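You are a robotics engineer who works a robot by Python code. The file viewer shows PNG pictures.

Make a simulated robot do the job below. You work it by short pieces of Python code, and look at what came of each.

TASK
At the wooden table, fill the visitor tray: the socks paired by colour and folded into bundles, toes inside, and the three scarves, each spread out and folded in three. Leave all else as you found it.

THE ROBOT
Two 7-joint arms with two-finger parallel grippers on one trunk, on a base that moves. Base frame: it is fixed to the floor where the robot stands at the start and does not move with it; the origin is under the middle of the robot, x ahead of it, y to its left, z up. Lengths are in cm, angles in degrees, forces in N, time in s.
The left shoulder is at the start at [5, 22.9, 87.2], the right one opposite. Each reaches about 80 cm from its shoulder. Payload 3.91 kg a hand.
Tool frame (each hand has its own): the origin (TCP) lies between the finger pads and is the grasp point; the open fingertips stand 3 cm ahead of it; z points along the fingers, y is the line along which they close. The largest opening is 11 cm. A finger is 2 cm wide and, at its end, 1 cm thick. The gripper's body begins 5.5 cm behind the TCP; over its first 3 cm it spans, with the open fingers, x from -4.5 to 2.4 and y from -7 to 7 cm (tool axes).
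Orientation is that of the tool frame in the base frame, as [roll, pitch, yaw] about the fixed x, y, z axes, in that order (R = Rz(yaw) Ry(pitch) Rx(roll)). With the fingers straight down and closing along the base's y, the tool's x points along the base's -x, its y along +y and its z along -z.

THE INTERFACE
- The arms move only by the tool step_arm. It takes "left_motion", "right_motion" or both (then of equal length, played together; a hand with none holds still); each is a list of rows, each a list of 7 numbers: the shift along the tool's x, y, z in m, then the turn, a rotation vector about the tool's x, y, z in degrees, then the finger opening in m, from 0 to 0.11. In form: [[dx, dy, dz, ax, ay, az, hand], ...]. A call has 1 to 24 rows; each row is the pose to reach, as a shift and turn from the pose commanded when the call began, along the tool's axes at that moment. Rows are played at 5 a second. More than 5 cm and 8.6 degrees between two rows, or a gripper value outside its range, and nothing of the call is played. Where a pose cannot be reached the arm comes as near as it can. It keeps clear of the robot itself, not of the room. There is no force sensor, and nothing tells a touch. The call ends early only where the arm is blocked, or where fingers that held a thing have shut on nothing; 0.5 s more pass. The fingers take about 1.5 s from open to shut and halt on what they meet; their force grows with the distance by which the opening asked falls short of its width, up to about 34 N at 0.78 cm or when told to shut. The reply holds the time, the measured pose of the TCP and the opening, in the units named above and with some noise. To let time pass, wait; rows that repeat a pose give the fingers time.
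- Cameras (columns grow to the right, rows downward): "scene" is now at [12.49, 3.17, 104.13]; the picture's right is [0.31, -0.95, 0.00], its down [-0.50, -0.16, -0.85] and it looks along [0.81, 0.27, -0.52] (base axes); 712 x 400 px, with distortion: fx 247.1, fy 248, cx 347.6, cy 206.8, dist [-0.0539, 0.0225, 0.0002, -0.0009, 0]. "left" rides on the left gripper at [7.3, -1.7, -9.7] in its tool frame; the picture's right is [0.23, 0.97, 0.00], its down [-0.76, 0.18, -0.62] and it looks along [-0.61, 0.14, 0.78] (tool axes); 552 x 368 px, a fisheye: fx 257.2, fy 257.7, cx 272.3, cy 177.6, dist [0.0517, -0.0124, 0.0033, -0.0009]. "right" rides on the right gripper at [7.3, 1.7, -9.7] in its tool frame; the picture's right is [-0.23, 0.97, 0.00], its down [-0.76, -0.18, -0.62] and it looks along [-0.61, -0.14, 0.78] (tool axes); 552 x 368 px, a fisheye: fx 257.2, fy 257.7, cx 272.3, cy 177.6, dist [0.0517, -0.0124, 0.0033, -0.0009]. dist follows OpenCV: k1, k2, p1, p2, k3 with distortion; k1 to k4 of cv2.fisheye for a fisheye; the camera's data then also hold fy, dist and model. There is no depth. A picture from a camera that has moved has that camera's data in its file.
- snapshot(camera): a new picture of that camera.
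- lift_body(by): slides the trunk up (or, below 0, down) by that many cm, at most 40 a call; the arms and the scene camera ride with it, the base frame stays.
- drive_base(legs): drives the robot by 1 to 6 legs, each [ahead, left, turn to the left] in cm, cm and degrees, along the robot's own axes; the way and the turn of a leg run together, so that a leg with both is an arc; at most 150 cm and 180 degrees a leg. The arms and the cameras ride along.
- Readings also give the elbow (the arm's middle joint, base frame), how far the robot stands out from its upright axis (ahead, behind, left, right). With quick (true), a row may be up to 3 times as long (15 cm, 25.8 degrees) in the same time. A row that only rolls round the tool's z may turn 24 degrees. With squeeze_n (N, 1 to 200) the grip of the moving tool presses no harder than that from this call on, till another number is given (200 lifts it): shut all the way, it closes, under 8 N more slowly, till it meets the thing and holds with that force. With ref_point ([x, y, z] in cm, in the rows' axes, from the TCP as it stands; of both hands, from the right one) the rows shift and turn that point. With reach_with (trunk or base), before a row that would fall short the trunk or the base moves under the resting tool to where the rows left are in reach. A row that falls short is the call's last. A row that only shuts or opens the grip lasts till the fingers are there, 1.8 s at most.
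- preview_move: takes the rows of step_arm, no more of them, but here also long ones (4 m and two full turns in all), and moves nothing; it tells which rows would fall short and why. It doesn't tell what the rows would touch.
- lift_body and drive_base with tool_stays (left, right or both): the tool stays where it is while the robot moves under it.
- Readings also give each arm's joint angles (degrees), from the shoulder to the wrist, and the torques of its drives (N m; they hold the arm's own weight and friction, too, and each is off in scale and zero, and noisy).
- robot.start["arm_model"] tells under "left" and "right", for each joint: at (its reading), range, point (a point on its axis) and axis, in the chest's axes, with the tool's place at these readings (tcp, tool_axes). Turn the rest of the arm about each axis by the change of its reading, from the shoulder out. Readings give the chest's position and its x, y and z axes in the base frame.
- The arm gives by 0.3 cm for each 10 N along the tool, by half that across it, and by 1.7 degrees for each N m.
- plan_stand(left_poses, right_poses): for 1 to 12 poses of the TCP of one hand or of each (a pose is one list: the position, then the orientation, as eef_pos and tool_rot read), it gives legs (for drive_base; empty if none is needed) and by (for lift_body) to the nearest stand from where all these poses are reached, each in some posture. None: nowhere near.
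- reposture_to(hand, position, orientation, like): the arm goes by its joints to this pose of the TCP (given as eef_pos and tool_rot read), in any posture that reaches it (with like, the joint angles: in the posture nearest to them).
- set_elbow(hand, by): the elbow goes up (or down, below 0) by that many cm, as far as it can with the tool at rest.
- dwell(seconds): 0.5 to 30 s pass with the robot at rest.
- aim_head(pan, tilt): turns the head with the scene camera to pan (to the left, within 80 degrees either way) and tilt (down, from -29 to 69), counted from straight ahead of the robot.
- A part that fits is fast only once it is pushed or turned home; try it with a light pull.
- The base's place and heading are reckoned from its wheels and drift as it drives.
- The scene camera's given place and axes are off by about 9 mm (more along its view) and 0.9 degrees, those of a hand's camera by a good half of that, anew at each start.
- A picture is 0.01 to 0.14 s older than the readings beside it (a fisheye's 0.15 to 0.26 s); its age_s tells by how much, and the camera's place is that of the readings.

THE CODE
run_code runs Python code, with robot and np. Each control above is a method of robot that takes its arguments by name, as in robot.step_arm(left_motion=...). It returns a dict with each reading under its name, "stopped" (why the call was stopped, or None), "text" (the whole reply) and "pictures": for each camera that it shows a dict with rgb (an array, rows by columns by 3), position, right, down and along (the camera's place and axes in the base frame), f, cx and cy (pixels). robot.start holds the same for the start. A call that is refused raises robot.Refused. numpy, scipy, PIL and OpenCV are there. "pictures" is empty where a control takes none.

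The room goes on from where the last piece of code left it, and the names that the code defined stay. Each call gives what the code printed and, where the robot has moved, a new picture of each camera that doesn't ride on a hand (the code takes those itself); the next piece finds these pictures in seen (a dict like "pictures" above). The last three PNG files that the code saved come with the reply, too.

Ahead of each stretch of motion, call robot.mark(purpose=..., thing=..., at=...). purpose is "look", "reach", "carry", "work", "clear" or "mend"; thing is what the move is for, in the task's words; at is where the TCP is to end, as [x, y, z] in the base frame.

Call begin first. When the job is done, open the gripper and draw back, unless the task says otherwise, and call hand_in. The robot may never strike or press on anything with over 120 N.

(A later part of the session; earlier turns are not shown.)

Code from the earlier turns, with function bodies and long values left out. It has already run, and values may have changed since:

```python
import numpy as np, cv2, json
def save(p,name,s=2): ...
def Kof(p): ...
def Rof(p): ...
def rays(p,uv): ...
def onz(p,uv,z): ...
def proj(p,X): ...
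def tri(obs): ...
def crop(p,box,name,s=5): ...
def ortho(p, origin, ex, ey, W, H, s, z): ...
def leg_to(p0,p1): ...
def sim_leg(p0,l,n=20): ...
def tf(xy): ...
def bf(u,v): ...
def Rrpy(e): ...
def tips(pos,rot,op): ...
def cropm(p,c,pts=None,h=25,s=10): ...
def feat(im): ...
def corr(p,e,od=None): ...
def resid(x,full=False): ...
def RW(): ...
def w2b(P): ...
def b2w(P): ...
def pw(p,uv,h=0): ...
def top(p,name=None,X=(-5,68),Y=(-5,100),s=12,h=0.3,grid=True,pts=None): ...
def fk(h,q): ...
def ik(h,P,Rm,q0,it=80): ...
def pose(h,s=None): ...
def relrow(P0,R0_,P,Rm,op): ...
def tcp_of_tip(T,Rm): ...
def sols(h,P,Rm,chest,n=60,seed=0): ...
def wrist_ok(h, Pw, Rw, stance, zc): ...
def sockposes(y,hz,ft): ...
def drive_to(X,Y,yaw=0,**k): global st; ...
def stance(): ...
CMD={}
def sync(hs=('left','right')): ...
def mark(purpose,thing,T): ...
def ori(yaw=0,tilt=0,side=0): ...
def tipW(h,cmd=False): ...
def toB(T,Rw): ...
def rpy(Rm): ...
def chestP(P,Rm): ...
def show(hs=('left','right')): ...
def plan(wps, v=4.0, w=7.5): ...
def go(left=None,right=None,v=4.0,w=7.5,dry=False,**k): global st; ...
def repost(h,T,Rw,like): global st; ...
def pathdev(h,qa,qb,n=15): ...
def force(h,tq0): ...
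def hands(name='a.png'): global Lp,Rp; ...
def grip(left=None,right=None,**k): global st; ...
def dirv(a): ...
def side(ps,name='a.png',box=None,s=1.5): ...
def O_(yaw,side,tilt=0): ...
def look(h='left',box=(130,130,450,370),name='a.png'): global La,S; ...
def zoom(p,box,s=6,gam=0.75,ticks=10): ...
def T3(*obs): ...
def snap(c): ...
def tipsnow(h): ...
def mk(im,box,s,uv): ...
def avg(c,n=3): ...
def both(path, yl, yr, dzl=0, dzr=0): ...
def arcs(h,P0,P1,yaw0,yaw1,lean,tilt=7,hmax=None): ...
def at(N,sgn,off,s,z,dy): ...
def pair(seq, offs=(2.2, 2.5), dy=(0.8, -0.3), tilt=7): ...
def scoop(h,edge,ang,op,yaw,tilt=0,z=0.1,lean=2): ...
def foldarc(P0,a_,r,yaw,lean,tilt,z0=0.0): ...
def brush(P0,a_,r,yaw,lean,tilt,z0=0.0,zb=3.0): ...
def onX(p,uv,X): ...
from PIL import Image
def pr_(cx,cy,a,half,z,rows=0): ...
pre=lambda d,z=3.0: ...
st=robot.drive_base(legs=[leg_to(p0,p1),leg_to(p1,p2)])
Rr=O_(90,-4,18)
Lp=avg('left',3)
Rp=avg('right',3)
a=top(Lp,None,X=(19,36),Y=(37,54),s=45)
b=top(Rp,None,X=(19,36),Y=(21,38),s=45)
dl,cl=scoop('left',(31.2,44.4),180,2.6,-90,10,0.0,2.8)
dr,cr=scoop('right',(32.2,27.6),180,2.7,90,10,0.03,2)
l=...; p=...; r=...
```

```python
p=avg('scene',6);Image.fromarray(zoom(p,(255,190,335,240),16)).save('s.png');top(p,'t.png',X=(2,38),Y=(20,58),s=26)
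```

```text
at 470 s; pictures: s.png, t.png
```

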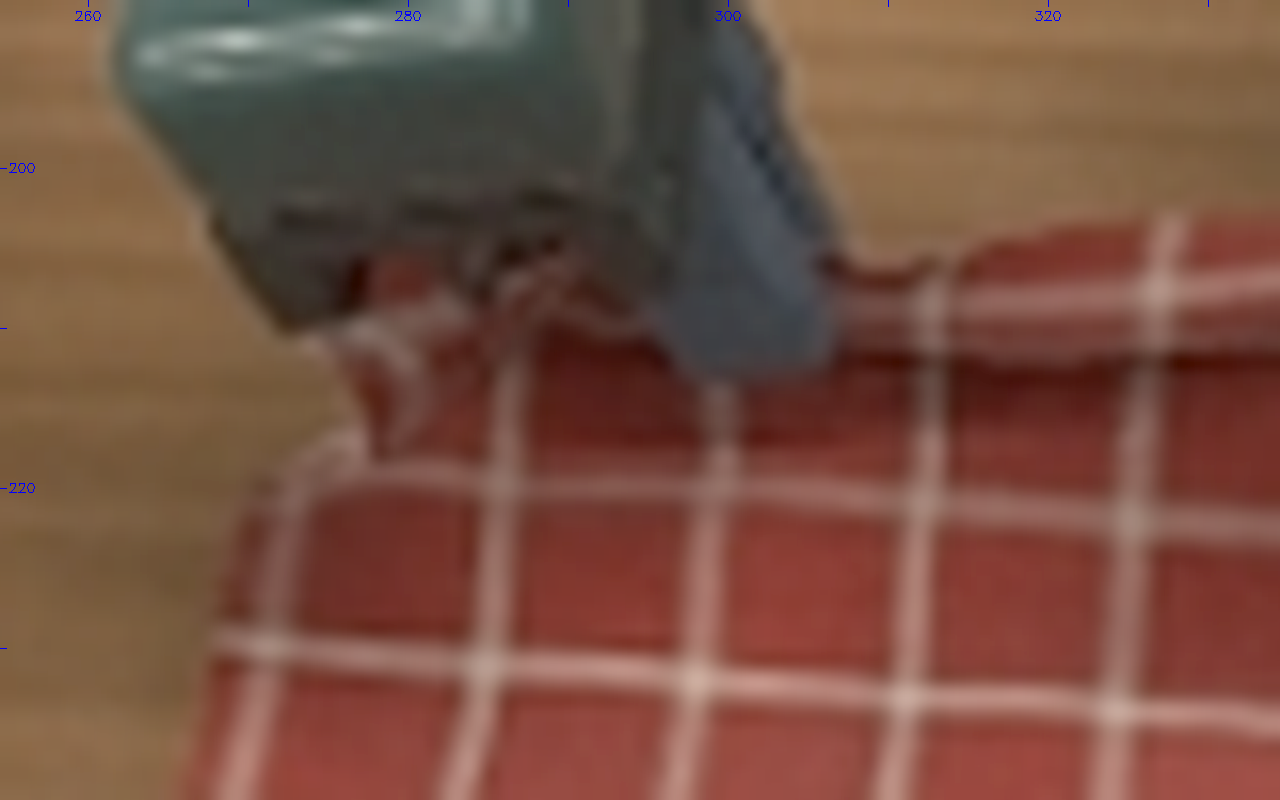

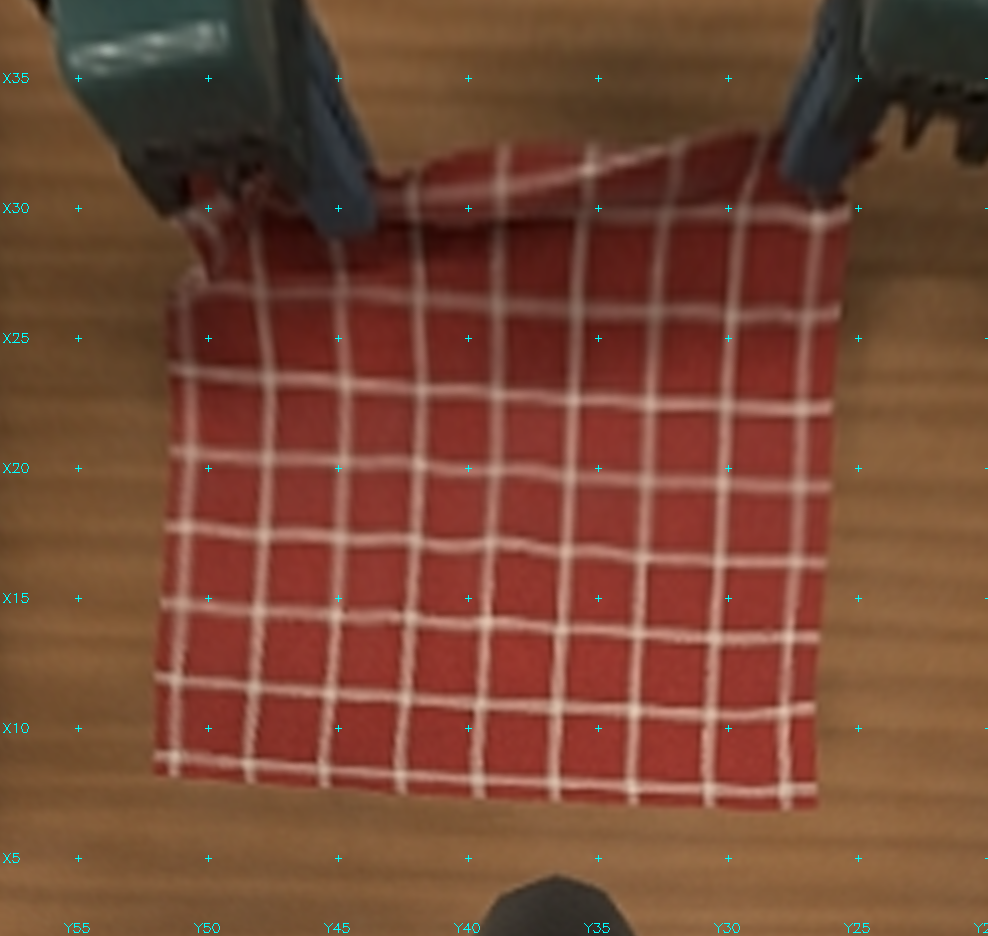

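```python
l=[((24.2,44.5,5.0),O_(-93,25,10),0),((22.6,44.6,4.3),O_(-93,38,10),0),((21.4,44.7,3.5),O_(-93,45,10),0)]
r=[((23.9,27.7,6.0),O_(87,-25,10),0),((21.3,27.9,5.5),O_(87,-38,10),0),((19.3,28.0,4.25),O_(87,-45,10),0)]
go(l,r,dry=True)
mark('work','red scarf',l[-1][0])
go(l,r,v=2.5);show();hands('a.png')
p=avg('scene',2);top(p,'t.png',X=(2,38),Y=(20,58),s=26)
```

```text
5 rows: every row is in reach
left tip [21.34 44.67  3.54] cmd [21.4 44.7  3.5] open 0.19 q [98, 38, -120, 134, -153, 70, 27] elbow [ 8. 76. 31.]
right tip [19.36 27.96  4.22] cmd [19.3  28.    4.25] open 0.19 q [83, 34, -105, 136, -153, 90, 26] elbow [ 9. -3. 25.]
at 472 s; pictures: scene, a.png, t.png
```

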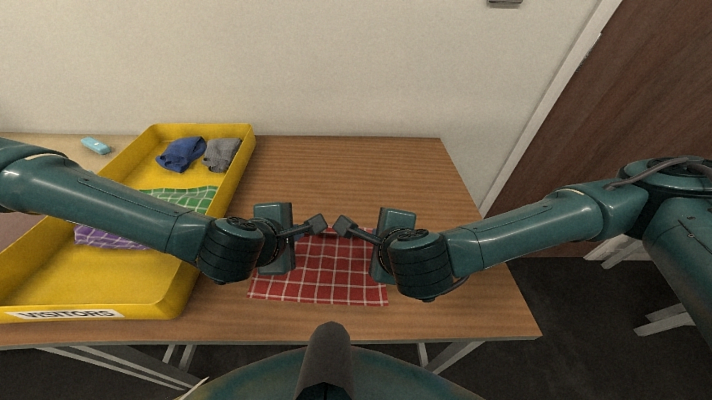

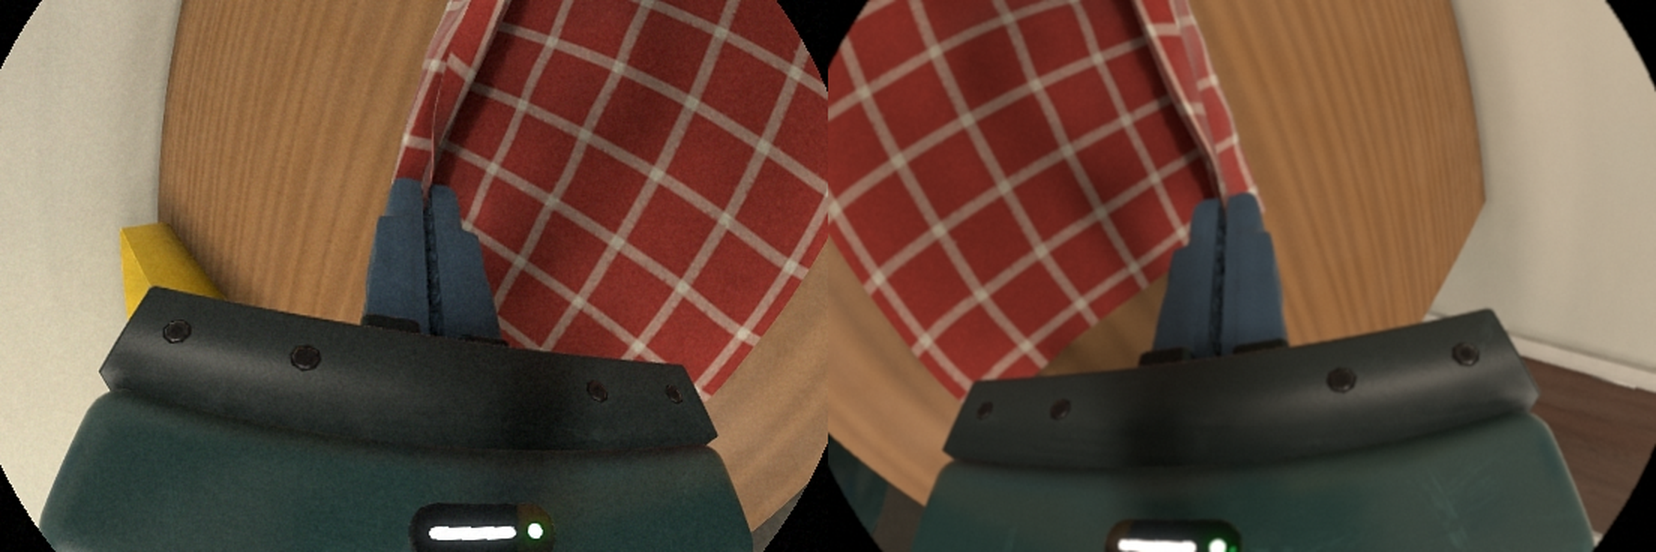

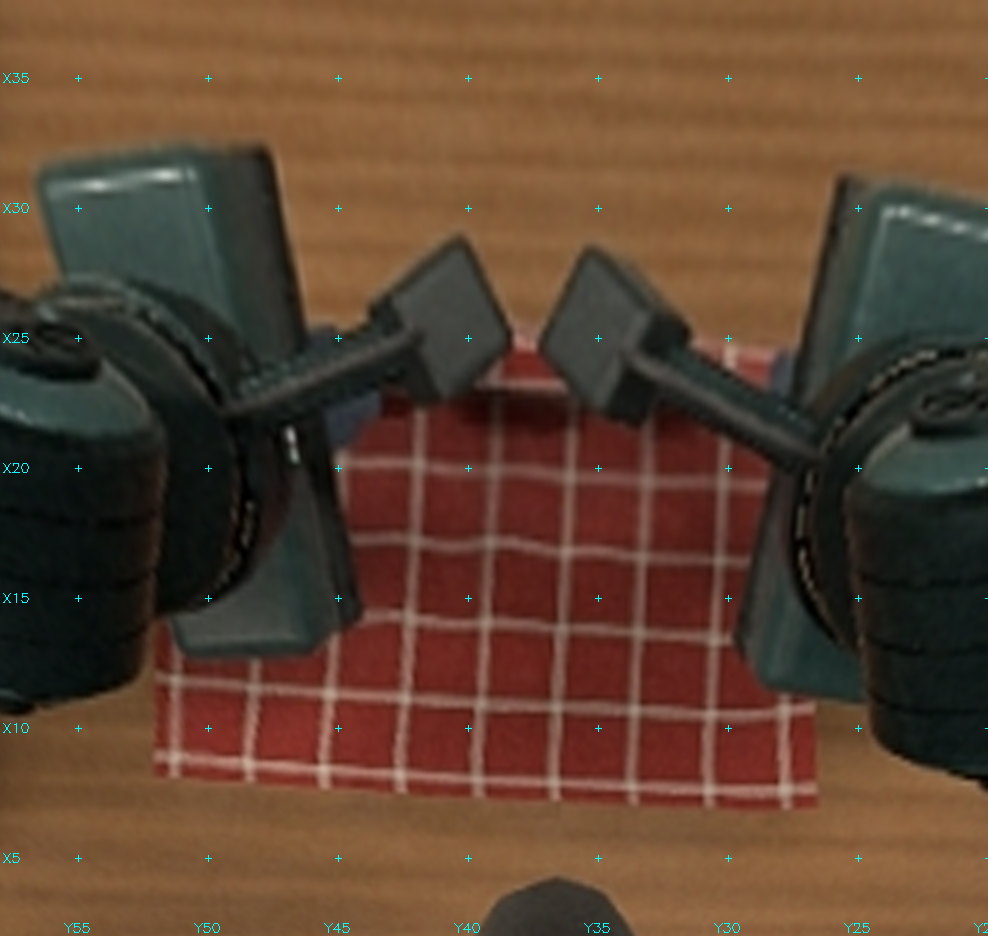

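```python
bl=[((20.6,44.8,3.2),O_(-93,43,10),1.6,2),((18.6,46,2.8),O_(-93,34,9),2.0),((15.2,47.8,2.9),O_(-93,20,8),2.2),((12,49,5),O_(-93,7,7),2.7),((9.3,49.8,4),O_(-93,0,7),2.7)]
br=[((18.7,28,3.8),O_(87,-43,10),1.6,2),((16.9,28,3.1),O_(87,-34,9),2.0),((14,28.1,3.2),O_(87,-20,8),2.2),((11,28.3,5),O_(87,-8,7),2.7),((8.2,28.6,4),O_(87,-2,7),2.7)]
go(bl,br,dry=True)
mark('work','red scarf',bl[2][0])
go(bl,br,v=2.2);show()
p=avg('scene',2);Lp=avg('left',2);Rp=avg('right',2);side([Lp,Rp])
a=top(Lp,None,X=(3,28),Y=(39,56),s=36);b=top(Rp,None,X=(3,28),Y=(22,39),s=36)
Image.fromarray(np.hstack([a,b])).save('t.png')
```

```text
9 rows: every row is in reach
left tip [ 9.27 49.77  4.05] cmd [ 9.3 49.8  4. ] open 2.79 q [112, 48, -120, 133, -86, 64, -13] elbow [ 3. 80. 36.]
right tip [ 8.21 28.48  4.02] cmd [ 8.2 28.6  4. ] open 2.54 q [86, 36, -92, 132, -98, 83, 10] elbow [ 9. -4. 27.]
at 475 s; pictures: scene, a.png, t.png
```

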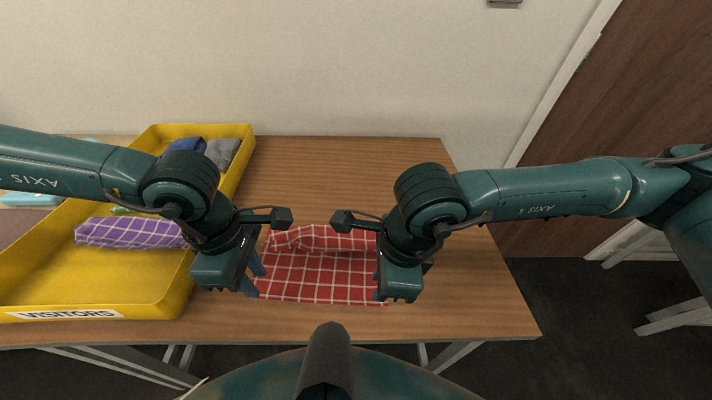

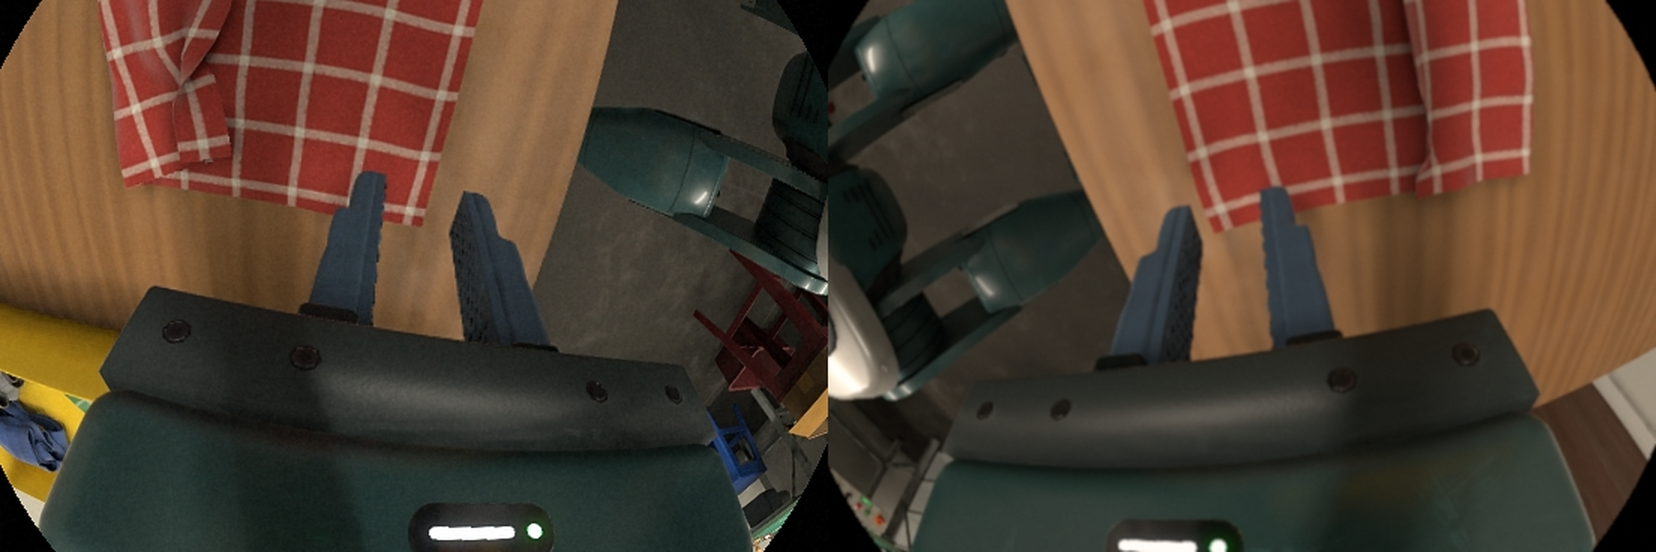

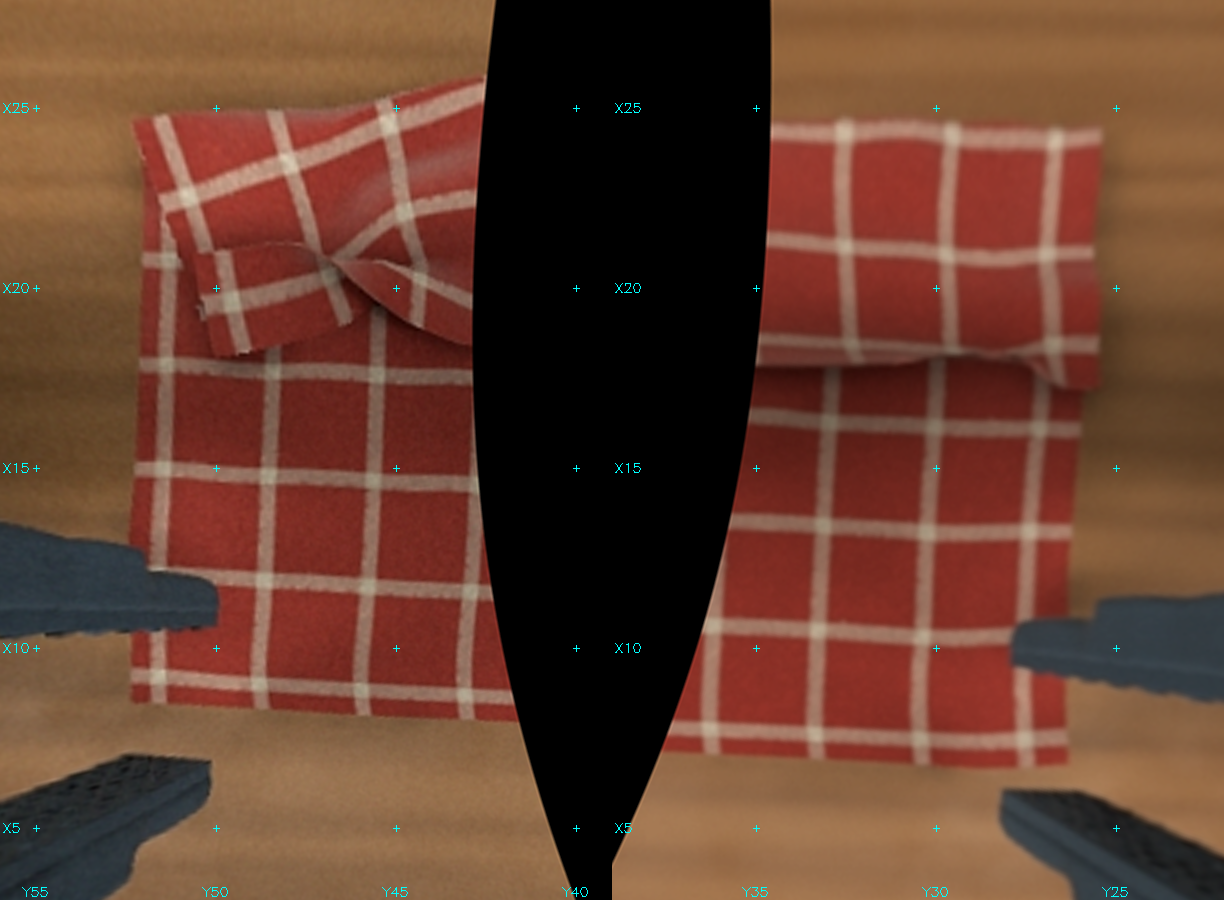

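```python
p=avg('scene',5);Image.fromarray(zoom(p,(250,205,400,310),10)).save('s.png')
Lp=avg('left',4);Image.fromarray(zoom(Lp,(50,0,200,150),7)).save('a.png')
```

```text
at 475 s; pictures: s.png, a.png
```

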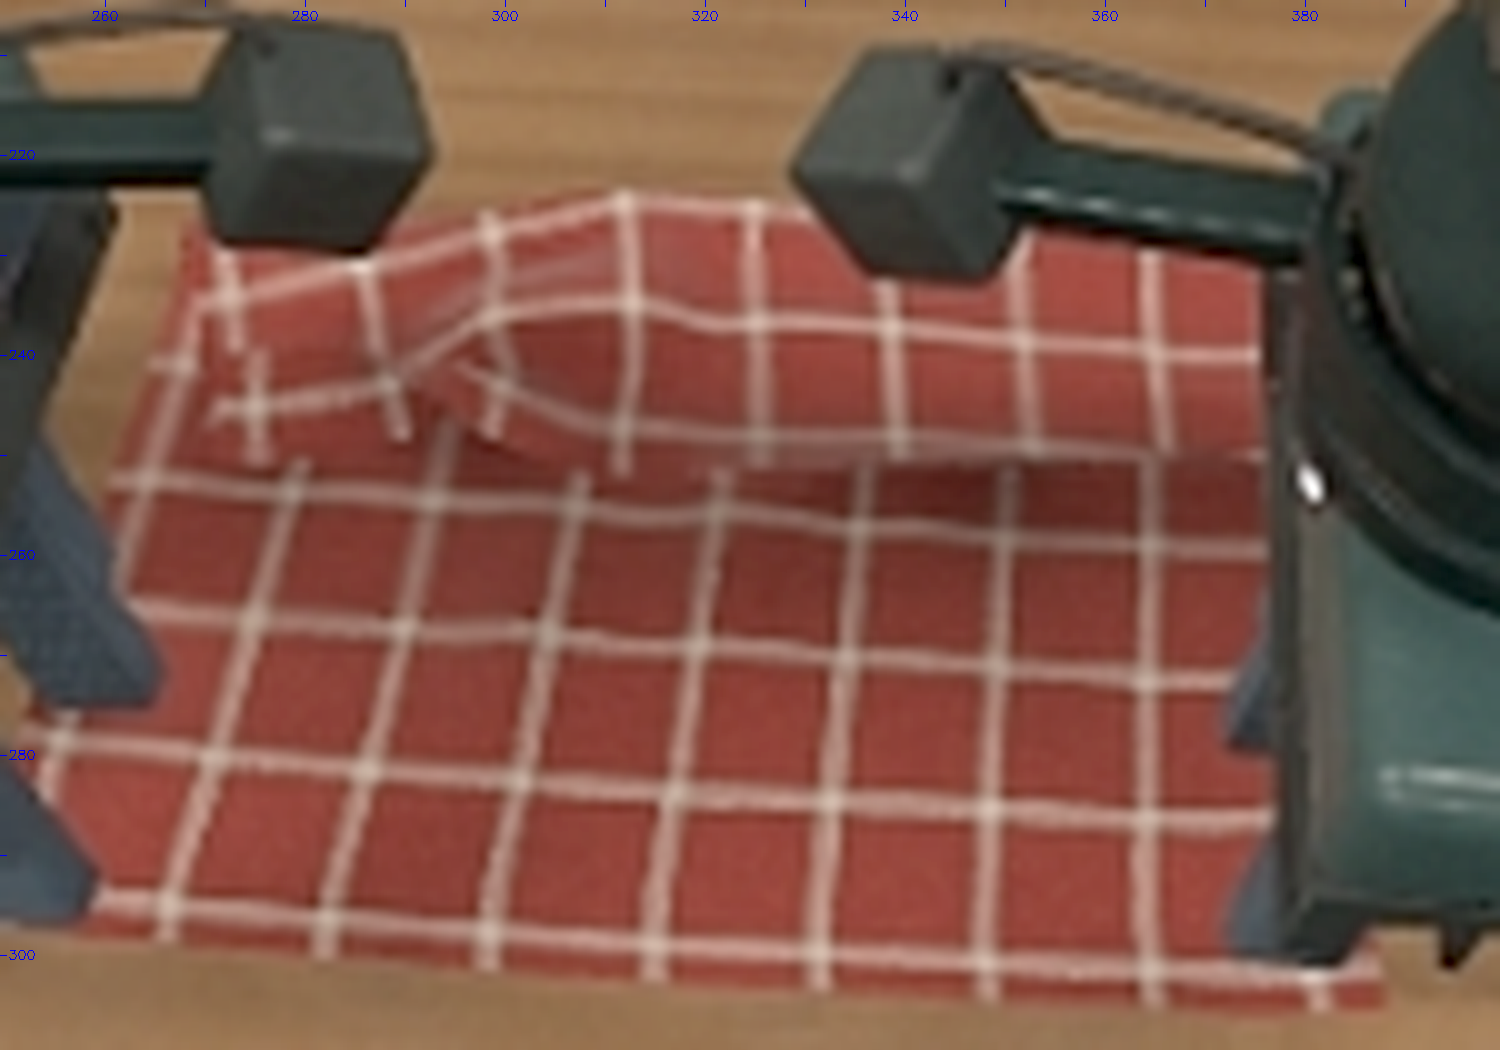

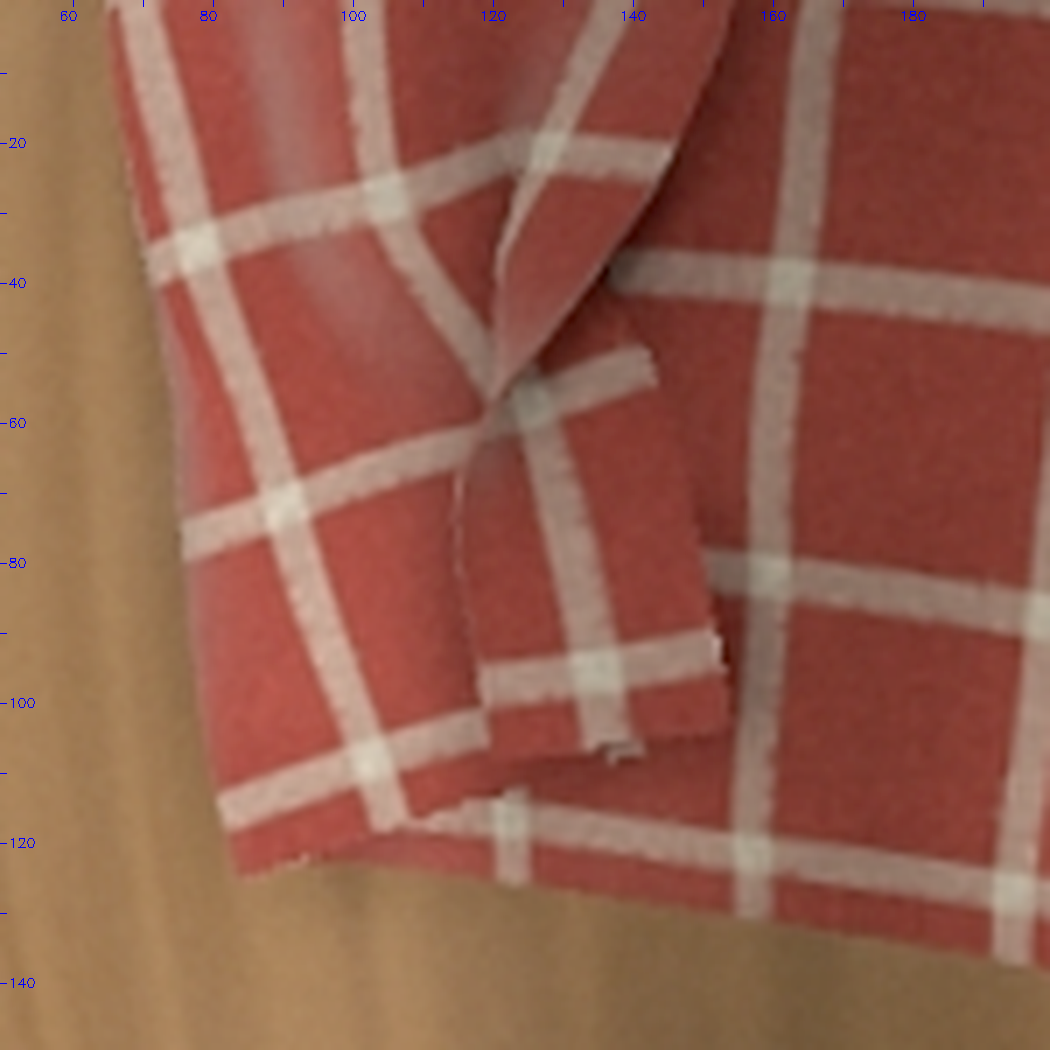

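```python
print(T3((p,(275,240)),(Lp,(118.5,98))),T3((p,(275,245)),(Lp,(135,96))),T3((p,(272.5,234)),(Lp,(102,108))),T3((p,(288.5,243)),(Lp,(125,58))))
Rg=O_(-90,-1.5,5)
mark('mend','red scarf',(19,48.6,0.9))
l=[((16,49,5.5),Rg,1.3),((22.2,48.6,3.8),Rg,0),((22.2,48.6,0.9),Rg,0,3)]
go(l,None,v=2.5);show()
L1=avg('left',2)
l=[((22.2-o/2,48.6,0.9),Rg,o,1) for o in (1.4,2.2,3.0,3.8,4.6,5.4,6.2,6.2)]
go(l,None,v=2);show()
L2=avg('left',2);side([L1,L2])
```

```text
(array([21.21, 49.72, -0.09]), [0.26, 0.26]) (array([19.51, 49.29,  0.45]), [0.26, 0.26]) (array([20.52, 49.45,  3.07]), [0.25, 0.25]) (array([22.23, 47.24, -2.77]), [0.17, 0.17])
left tip [22.17 48.54  1.03] cmd [22.2 48.6  0.9] open 0.0 q [103, 35, -117, 102, -79, 65, -29] elbow [ 8. 75. 33.]
right tip [ 8.22 28.48  4.03] cmd [ 8.2 28.6  4. ] open 2.54 q [86, 36, -92, 132, -98, 83, 10] elbow [ 9. -4. 27.]
left tip [19.12 48.57  1.02] cmd [19.1 48.6  0.9] open 6.17 q [105, 37, -119, 109, -81, 63, -24] elbow [ 7. 76. 34.]
right tip [ 8.23 28.49  4.03] cmd [ 8.2 28.6  4. ] open 2.54 q [86, 36, -92, 132, -98, 83, 10] elbow [ 9. -4. 27.]
at 479 s; pictures: scene, a.png
```

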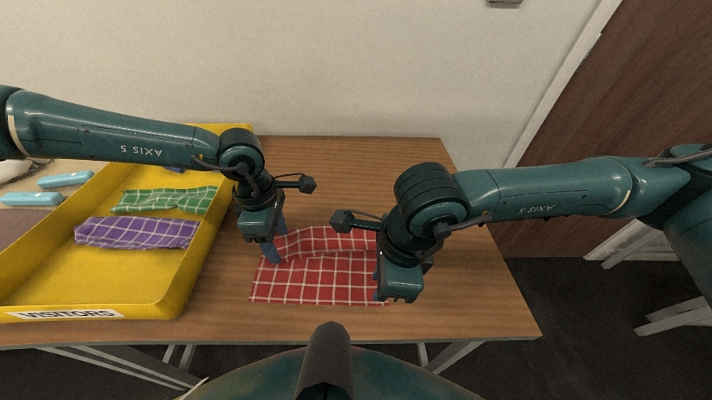

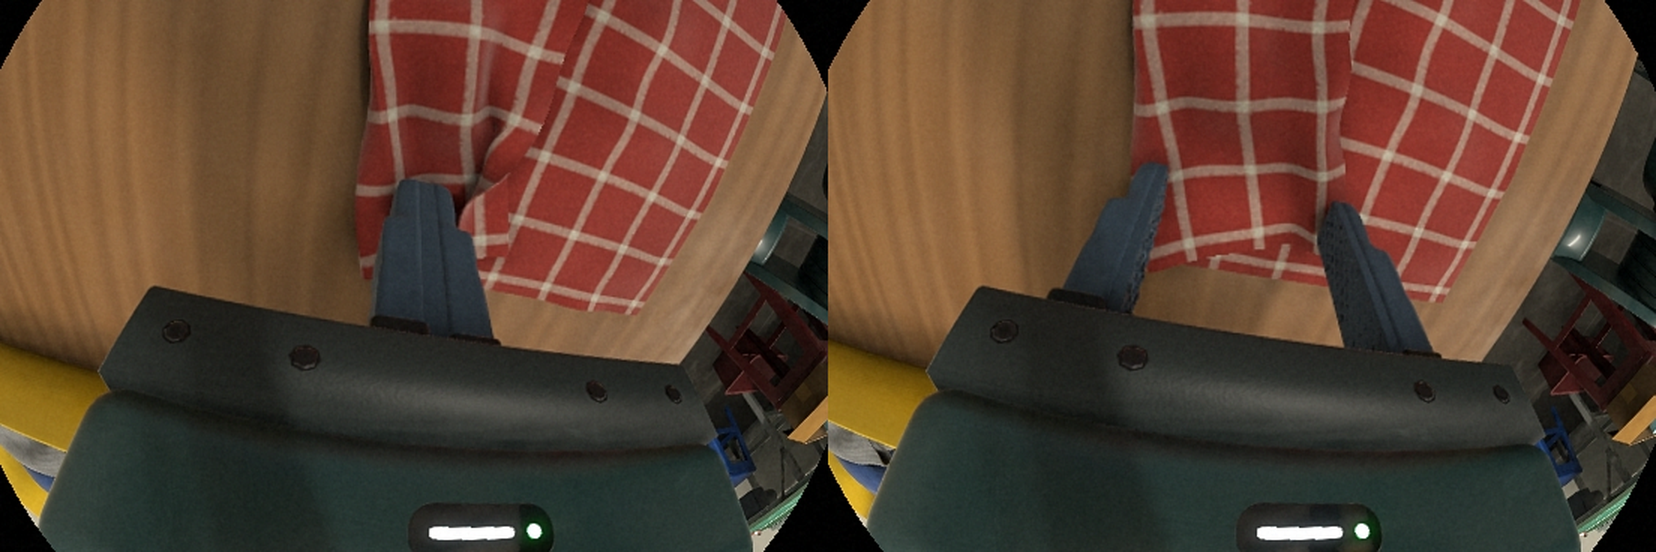

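```python
dl,cl=scoop('left',(7.9,50.0),-3,2.7,-93,7,-0.05,-0.5);dr,cr=scoop('right',(6.3,28.7),-3,2.7,87,7,0.0,2)
mark('reach','red scarf',dl[0][0])
go([((18.6,48.7,3.8),Rg,6.2,2),((13,49.6,4.2),dl[0][1],3.8),(dl[0][0]+[0,0,2.5],dl[0][1],2.7)],None,v=2.5);show()
p=avg('scene',2);Lp=avg('left',2);Rp=avg('right',2)
a=top(Lp,None,X=(3,28),Y=(39,56),s=36,pts=[(7.9,50)]);b=top(Rp,None,X=(3,28),Y=(22,39),s=36,pts=[(6.3,28.7)])
Image.fromarray(np.hstack([a,b])).save('t.png');Image.fromarray(zoom(p,(250,205,400,310),8)).save('s.png')
```

```text
left tip [ 9.2  49.87  2.59] cmd [ 9.25 49.93  2.45] open 2.64 q [110, 47, -121, 133, -89, 62, -13] elbow [ 3. 80. 35.]
right tip [ 8.23 28.47  4.03] cmd [ 8.2 28.6  4. ] open 2.54 q [86, 36, -92, 132, -98, 83, 10] elbow [ 9. -4. 27.]
at 481 s; pictures: scene, t.png, s.png
```

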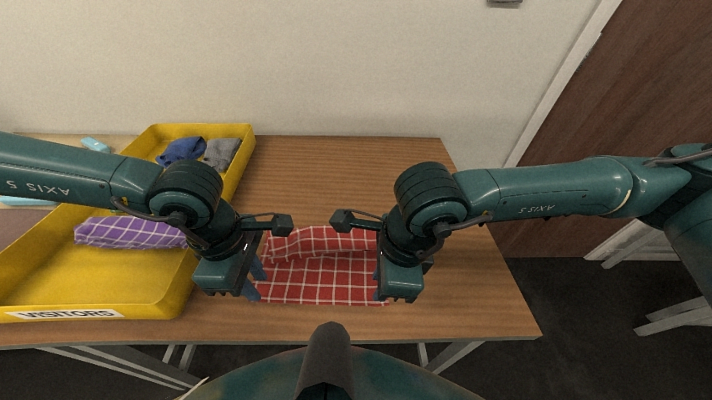

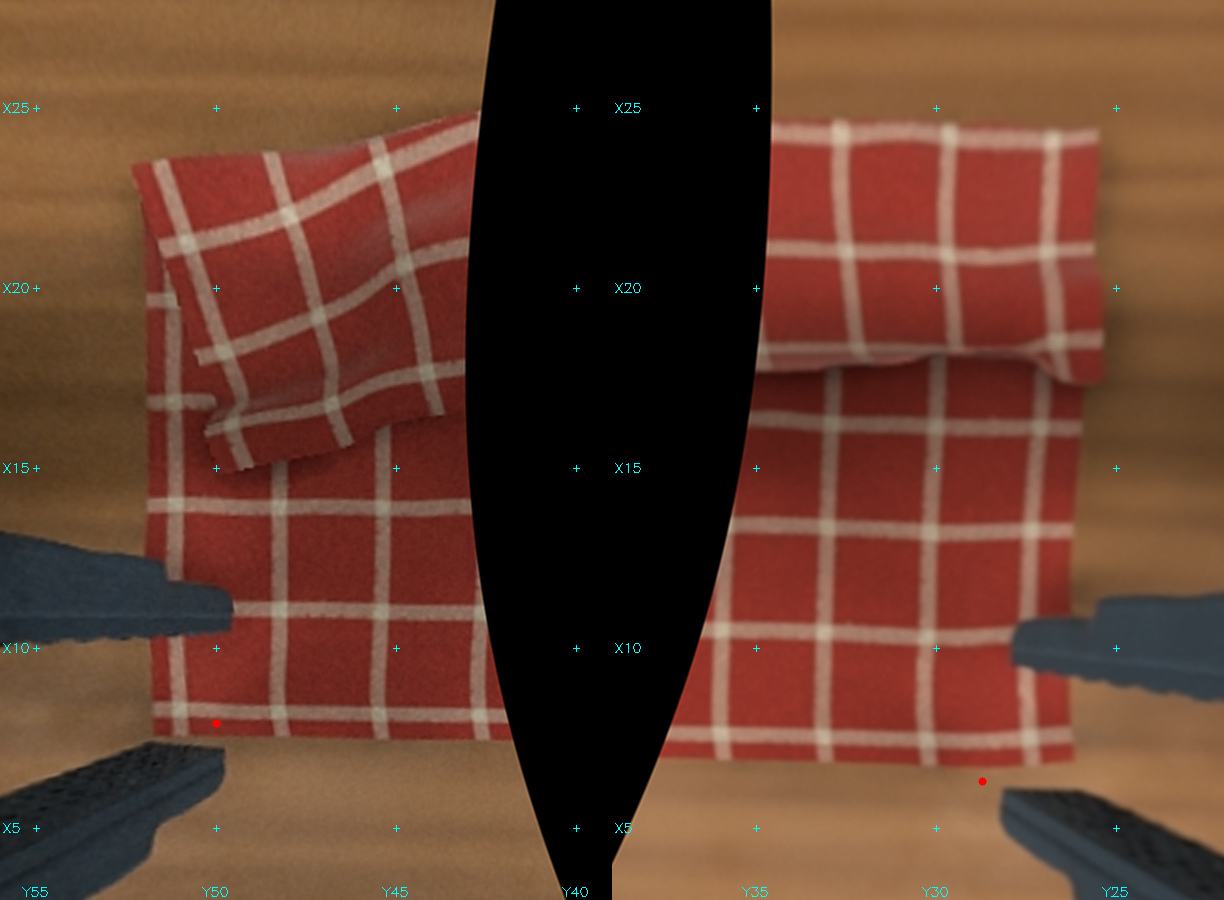

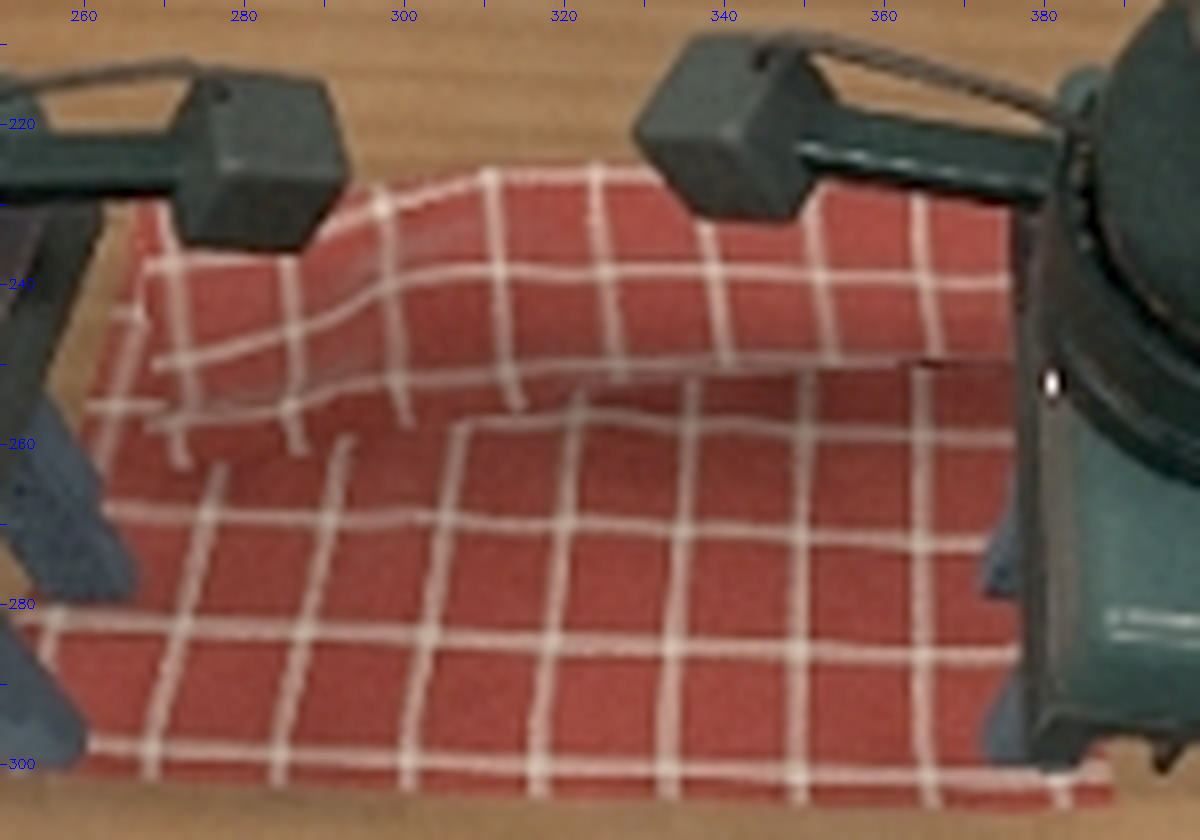

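```python
dl,cl=scoop('left',(7.1,49.5),-1,2.7,-91,7,-0.05,-0.5);dr,cr=scoop('right',(6.3,28.6),-1,2.7,89,7,0.0,2)
go([(dl[0][0]+[0,0,1.6],dl[0][1],2.7)]+dl+cl,[(dr[0][0]+[0,0,1.8],dr[0][1],2.7)]+dr+cr,v=2);show()
hands('b.png')
if min(st['left_opening'],st['right_opening'])>0.08:
    PL=tuple(cl[-1][0][:2]);PR=tuple(cr[-1][0][:2]);rl,rr,LN=5.6,6.3,40
    l=foldarc(PL,-1,rl,-91,-LN,7,0.3);r=foldarc(PR,-1,rr,89,LN,7,0.0)
    out=plan({'left':l,'right':r},2.5,7.5)
    t=robot.preview_move(**{h+'_motion':[relrow(*CMD[h],*q) for q in out[h]][:24] for h in out})['text'];print(t[:300])
    if 'every row' in t:
        mark('work','red scarf',l[-1][0])
        go(l,r,v=2.5);show();hands('a.png')
        p=avg('scene',2);top(p,'t.png',X=(5,35),Y=(20,58),s=26)
```

```text
left tip [ 9.71 49.43  0.38] cmd [ 9.65 49.46 -0.05] open 0.0 q [107, 45, -122, 131, -93, 60, -9] elbow [ 4. 79. 34.]
right tip [ 8.92 28.54  0.3 ] cmd [ 8.85 28.56  0.  ] open 0.53 q [82, 36, -96, 130, -104, 79, 6] elbow [ 8. -4. 25.]
at 488 s; pictures: scene, b.png
```

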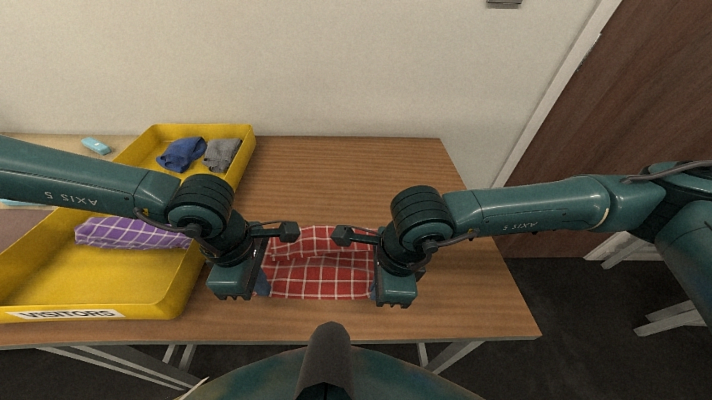

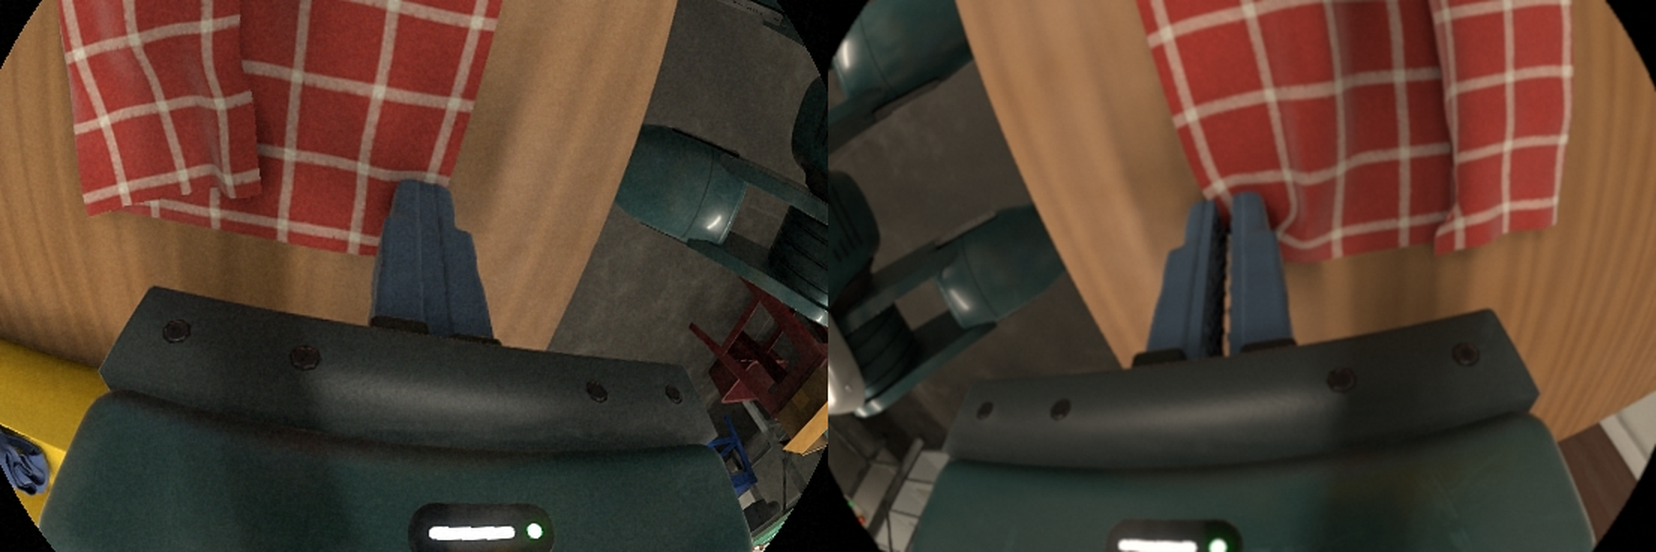

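```python
dl,cl=scoop('left',(7.9,49.6),-1,3.2,-91,7,-0.05,-1.2)
mark('mend','red scarf',dl[0][0])
go([((9.6,49.5,1.3),dl[0][1],0,2),(dl[0][0]+[0,0,1.6],dl[0][1],3.2,3)],None,v=2)
Lp=avg('left',2);top(Lp,'t.png',X=(4,20),Y=(41,56),s=45,pts=[(7.9,49.6)]);show()
```

```text
left tip [ 9.54 49.53  1.72] cmd [ 9.5  49.57  1.55] open 3.19 q [108, 46, -121, 131, -90, 62, -11] elbow [ 4. 79. 34.]
right tip [ 8.92 28.55  0.3 ] cmd [ 8.85 28.56  0.  ] open 0.53 q [82, 36, -96, 130, -104, 79, 6] elbow [ 9. -4. 25.]
at 490 s; pictures: scene, t.png
```

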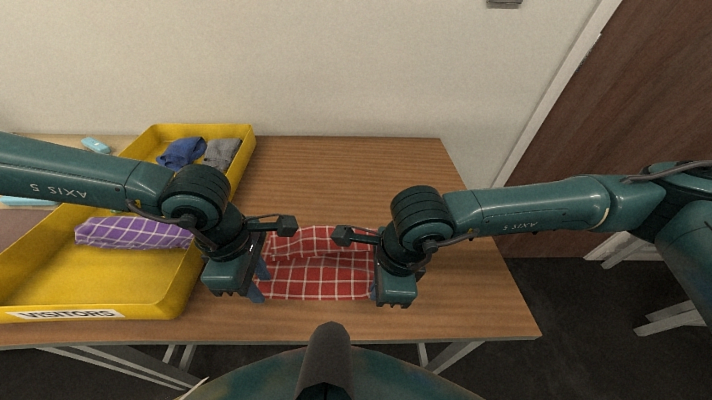

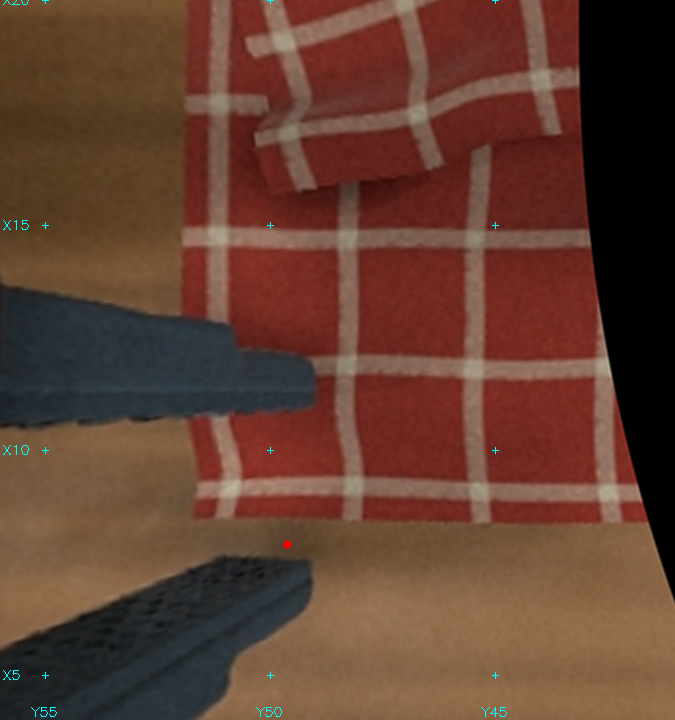

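```python
dl,cl=scoop('left',(8.05,49.4),-1,3.2,-91,7,-0.05,-1.4)
go(dl+cl,None,v=2);show()
hands('b.png')
```

```text
left tip [11.16 49.36  0.39] cmd [11.1  49.35 -0.05] open 0.22 q [106, 44, -122, 127, -90, 60, -13] elbow [ 5. 79. 34.]
right tip [ 8.9  28.54  0.3 ] cmd [ 8.85 28.56  0.  ] open 0.5 q [82, 36, -96, 130, -105, 79, 6] elbow [ 9. -4. 25.]
at 497 s; pictures: scene, b.png
```

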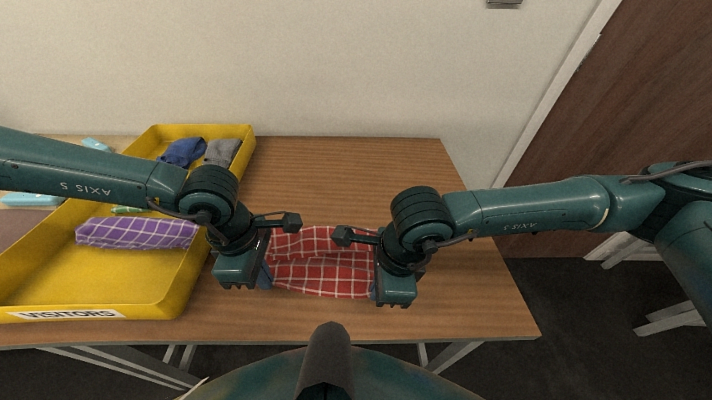

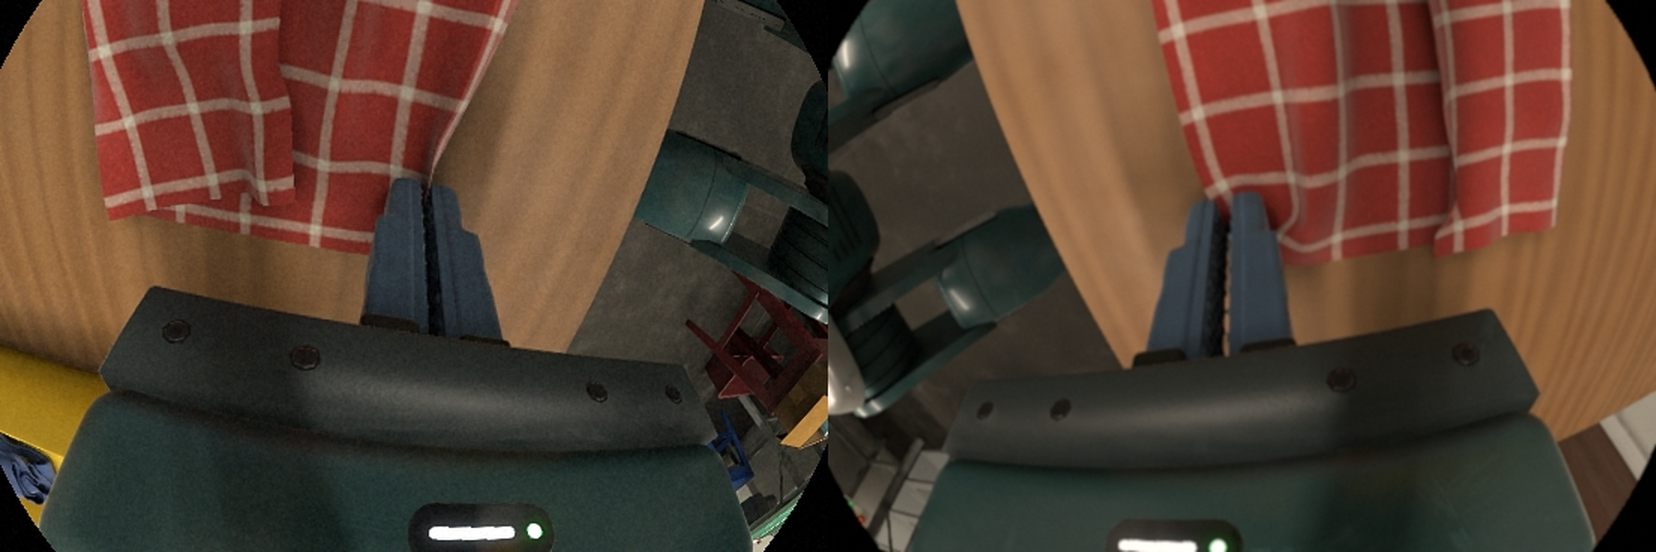

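```python
PL=(11.1,49.35);PR=(7.9,28.56);rl,rr,LN=4.9,7.2,40
l=foldarc(PL,-1,rl,-91,-LN,7,0.3);r=foldarc(PR,-1,rr,89,LN,7,0.0)
r[0]=(np.array([9.1,28.56,3.5]),r[0][1],0)
go(l,r,dry=True)
mark('work','red scarf',l[-1][0])
ok=go(l[:1],r[:1],v=2);show()
if ok and min(st['left_opening'],st['right_opening'])>0.08:
    go(l[1:],r[1:],v=2.5);show()
hands('a.png')
p=avg('scene',2);top(p,'t.png',X=(5,35),Y=(20,58),s=26)
```

```text
8 rows: every row is in reach
left tip [11.68 49.35  3.01] cmd [11.69 49.34  2.85] open 0.22 q [109, 45, -119, 128, -86, 63, -14] elbow [ 4. 79. 35.]
right tip [ 9.1  28.45  3.51] cmd [ 9.1  28.56  3.5 ] open 0.15 q [86, 36, -92, 129, -96, 82, 4] elbow [ 9. -4. 26.]
left tip [19.79 49.15  3.95] cmd [19.82 49.2   3.83] open 0.22 q [94, 22, -114, 68, -47, 99, -55] elbow [11. 68. 30.]
right tip [20.69 28.21  5.26] cmd [20.71 28.34  5.18] open 0.15 q [83, 16, -91, 62, -60, 107, -42] elbow [13.  6. 25.]
at 500 s; pictures: scene, a.png, t.png
```

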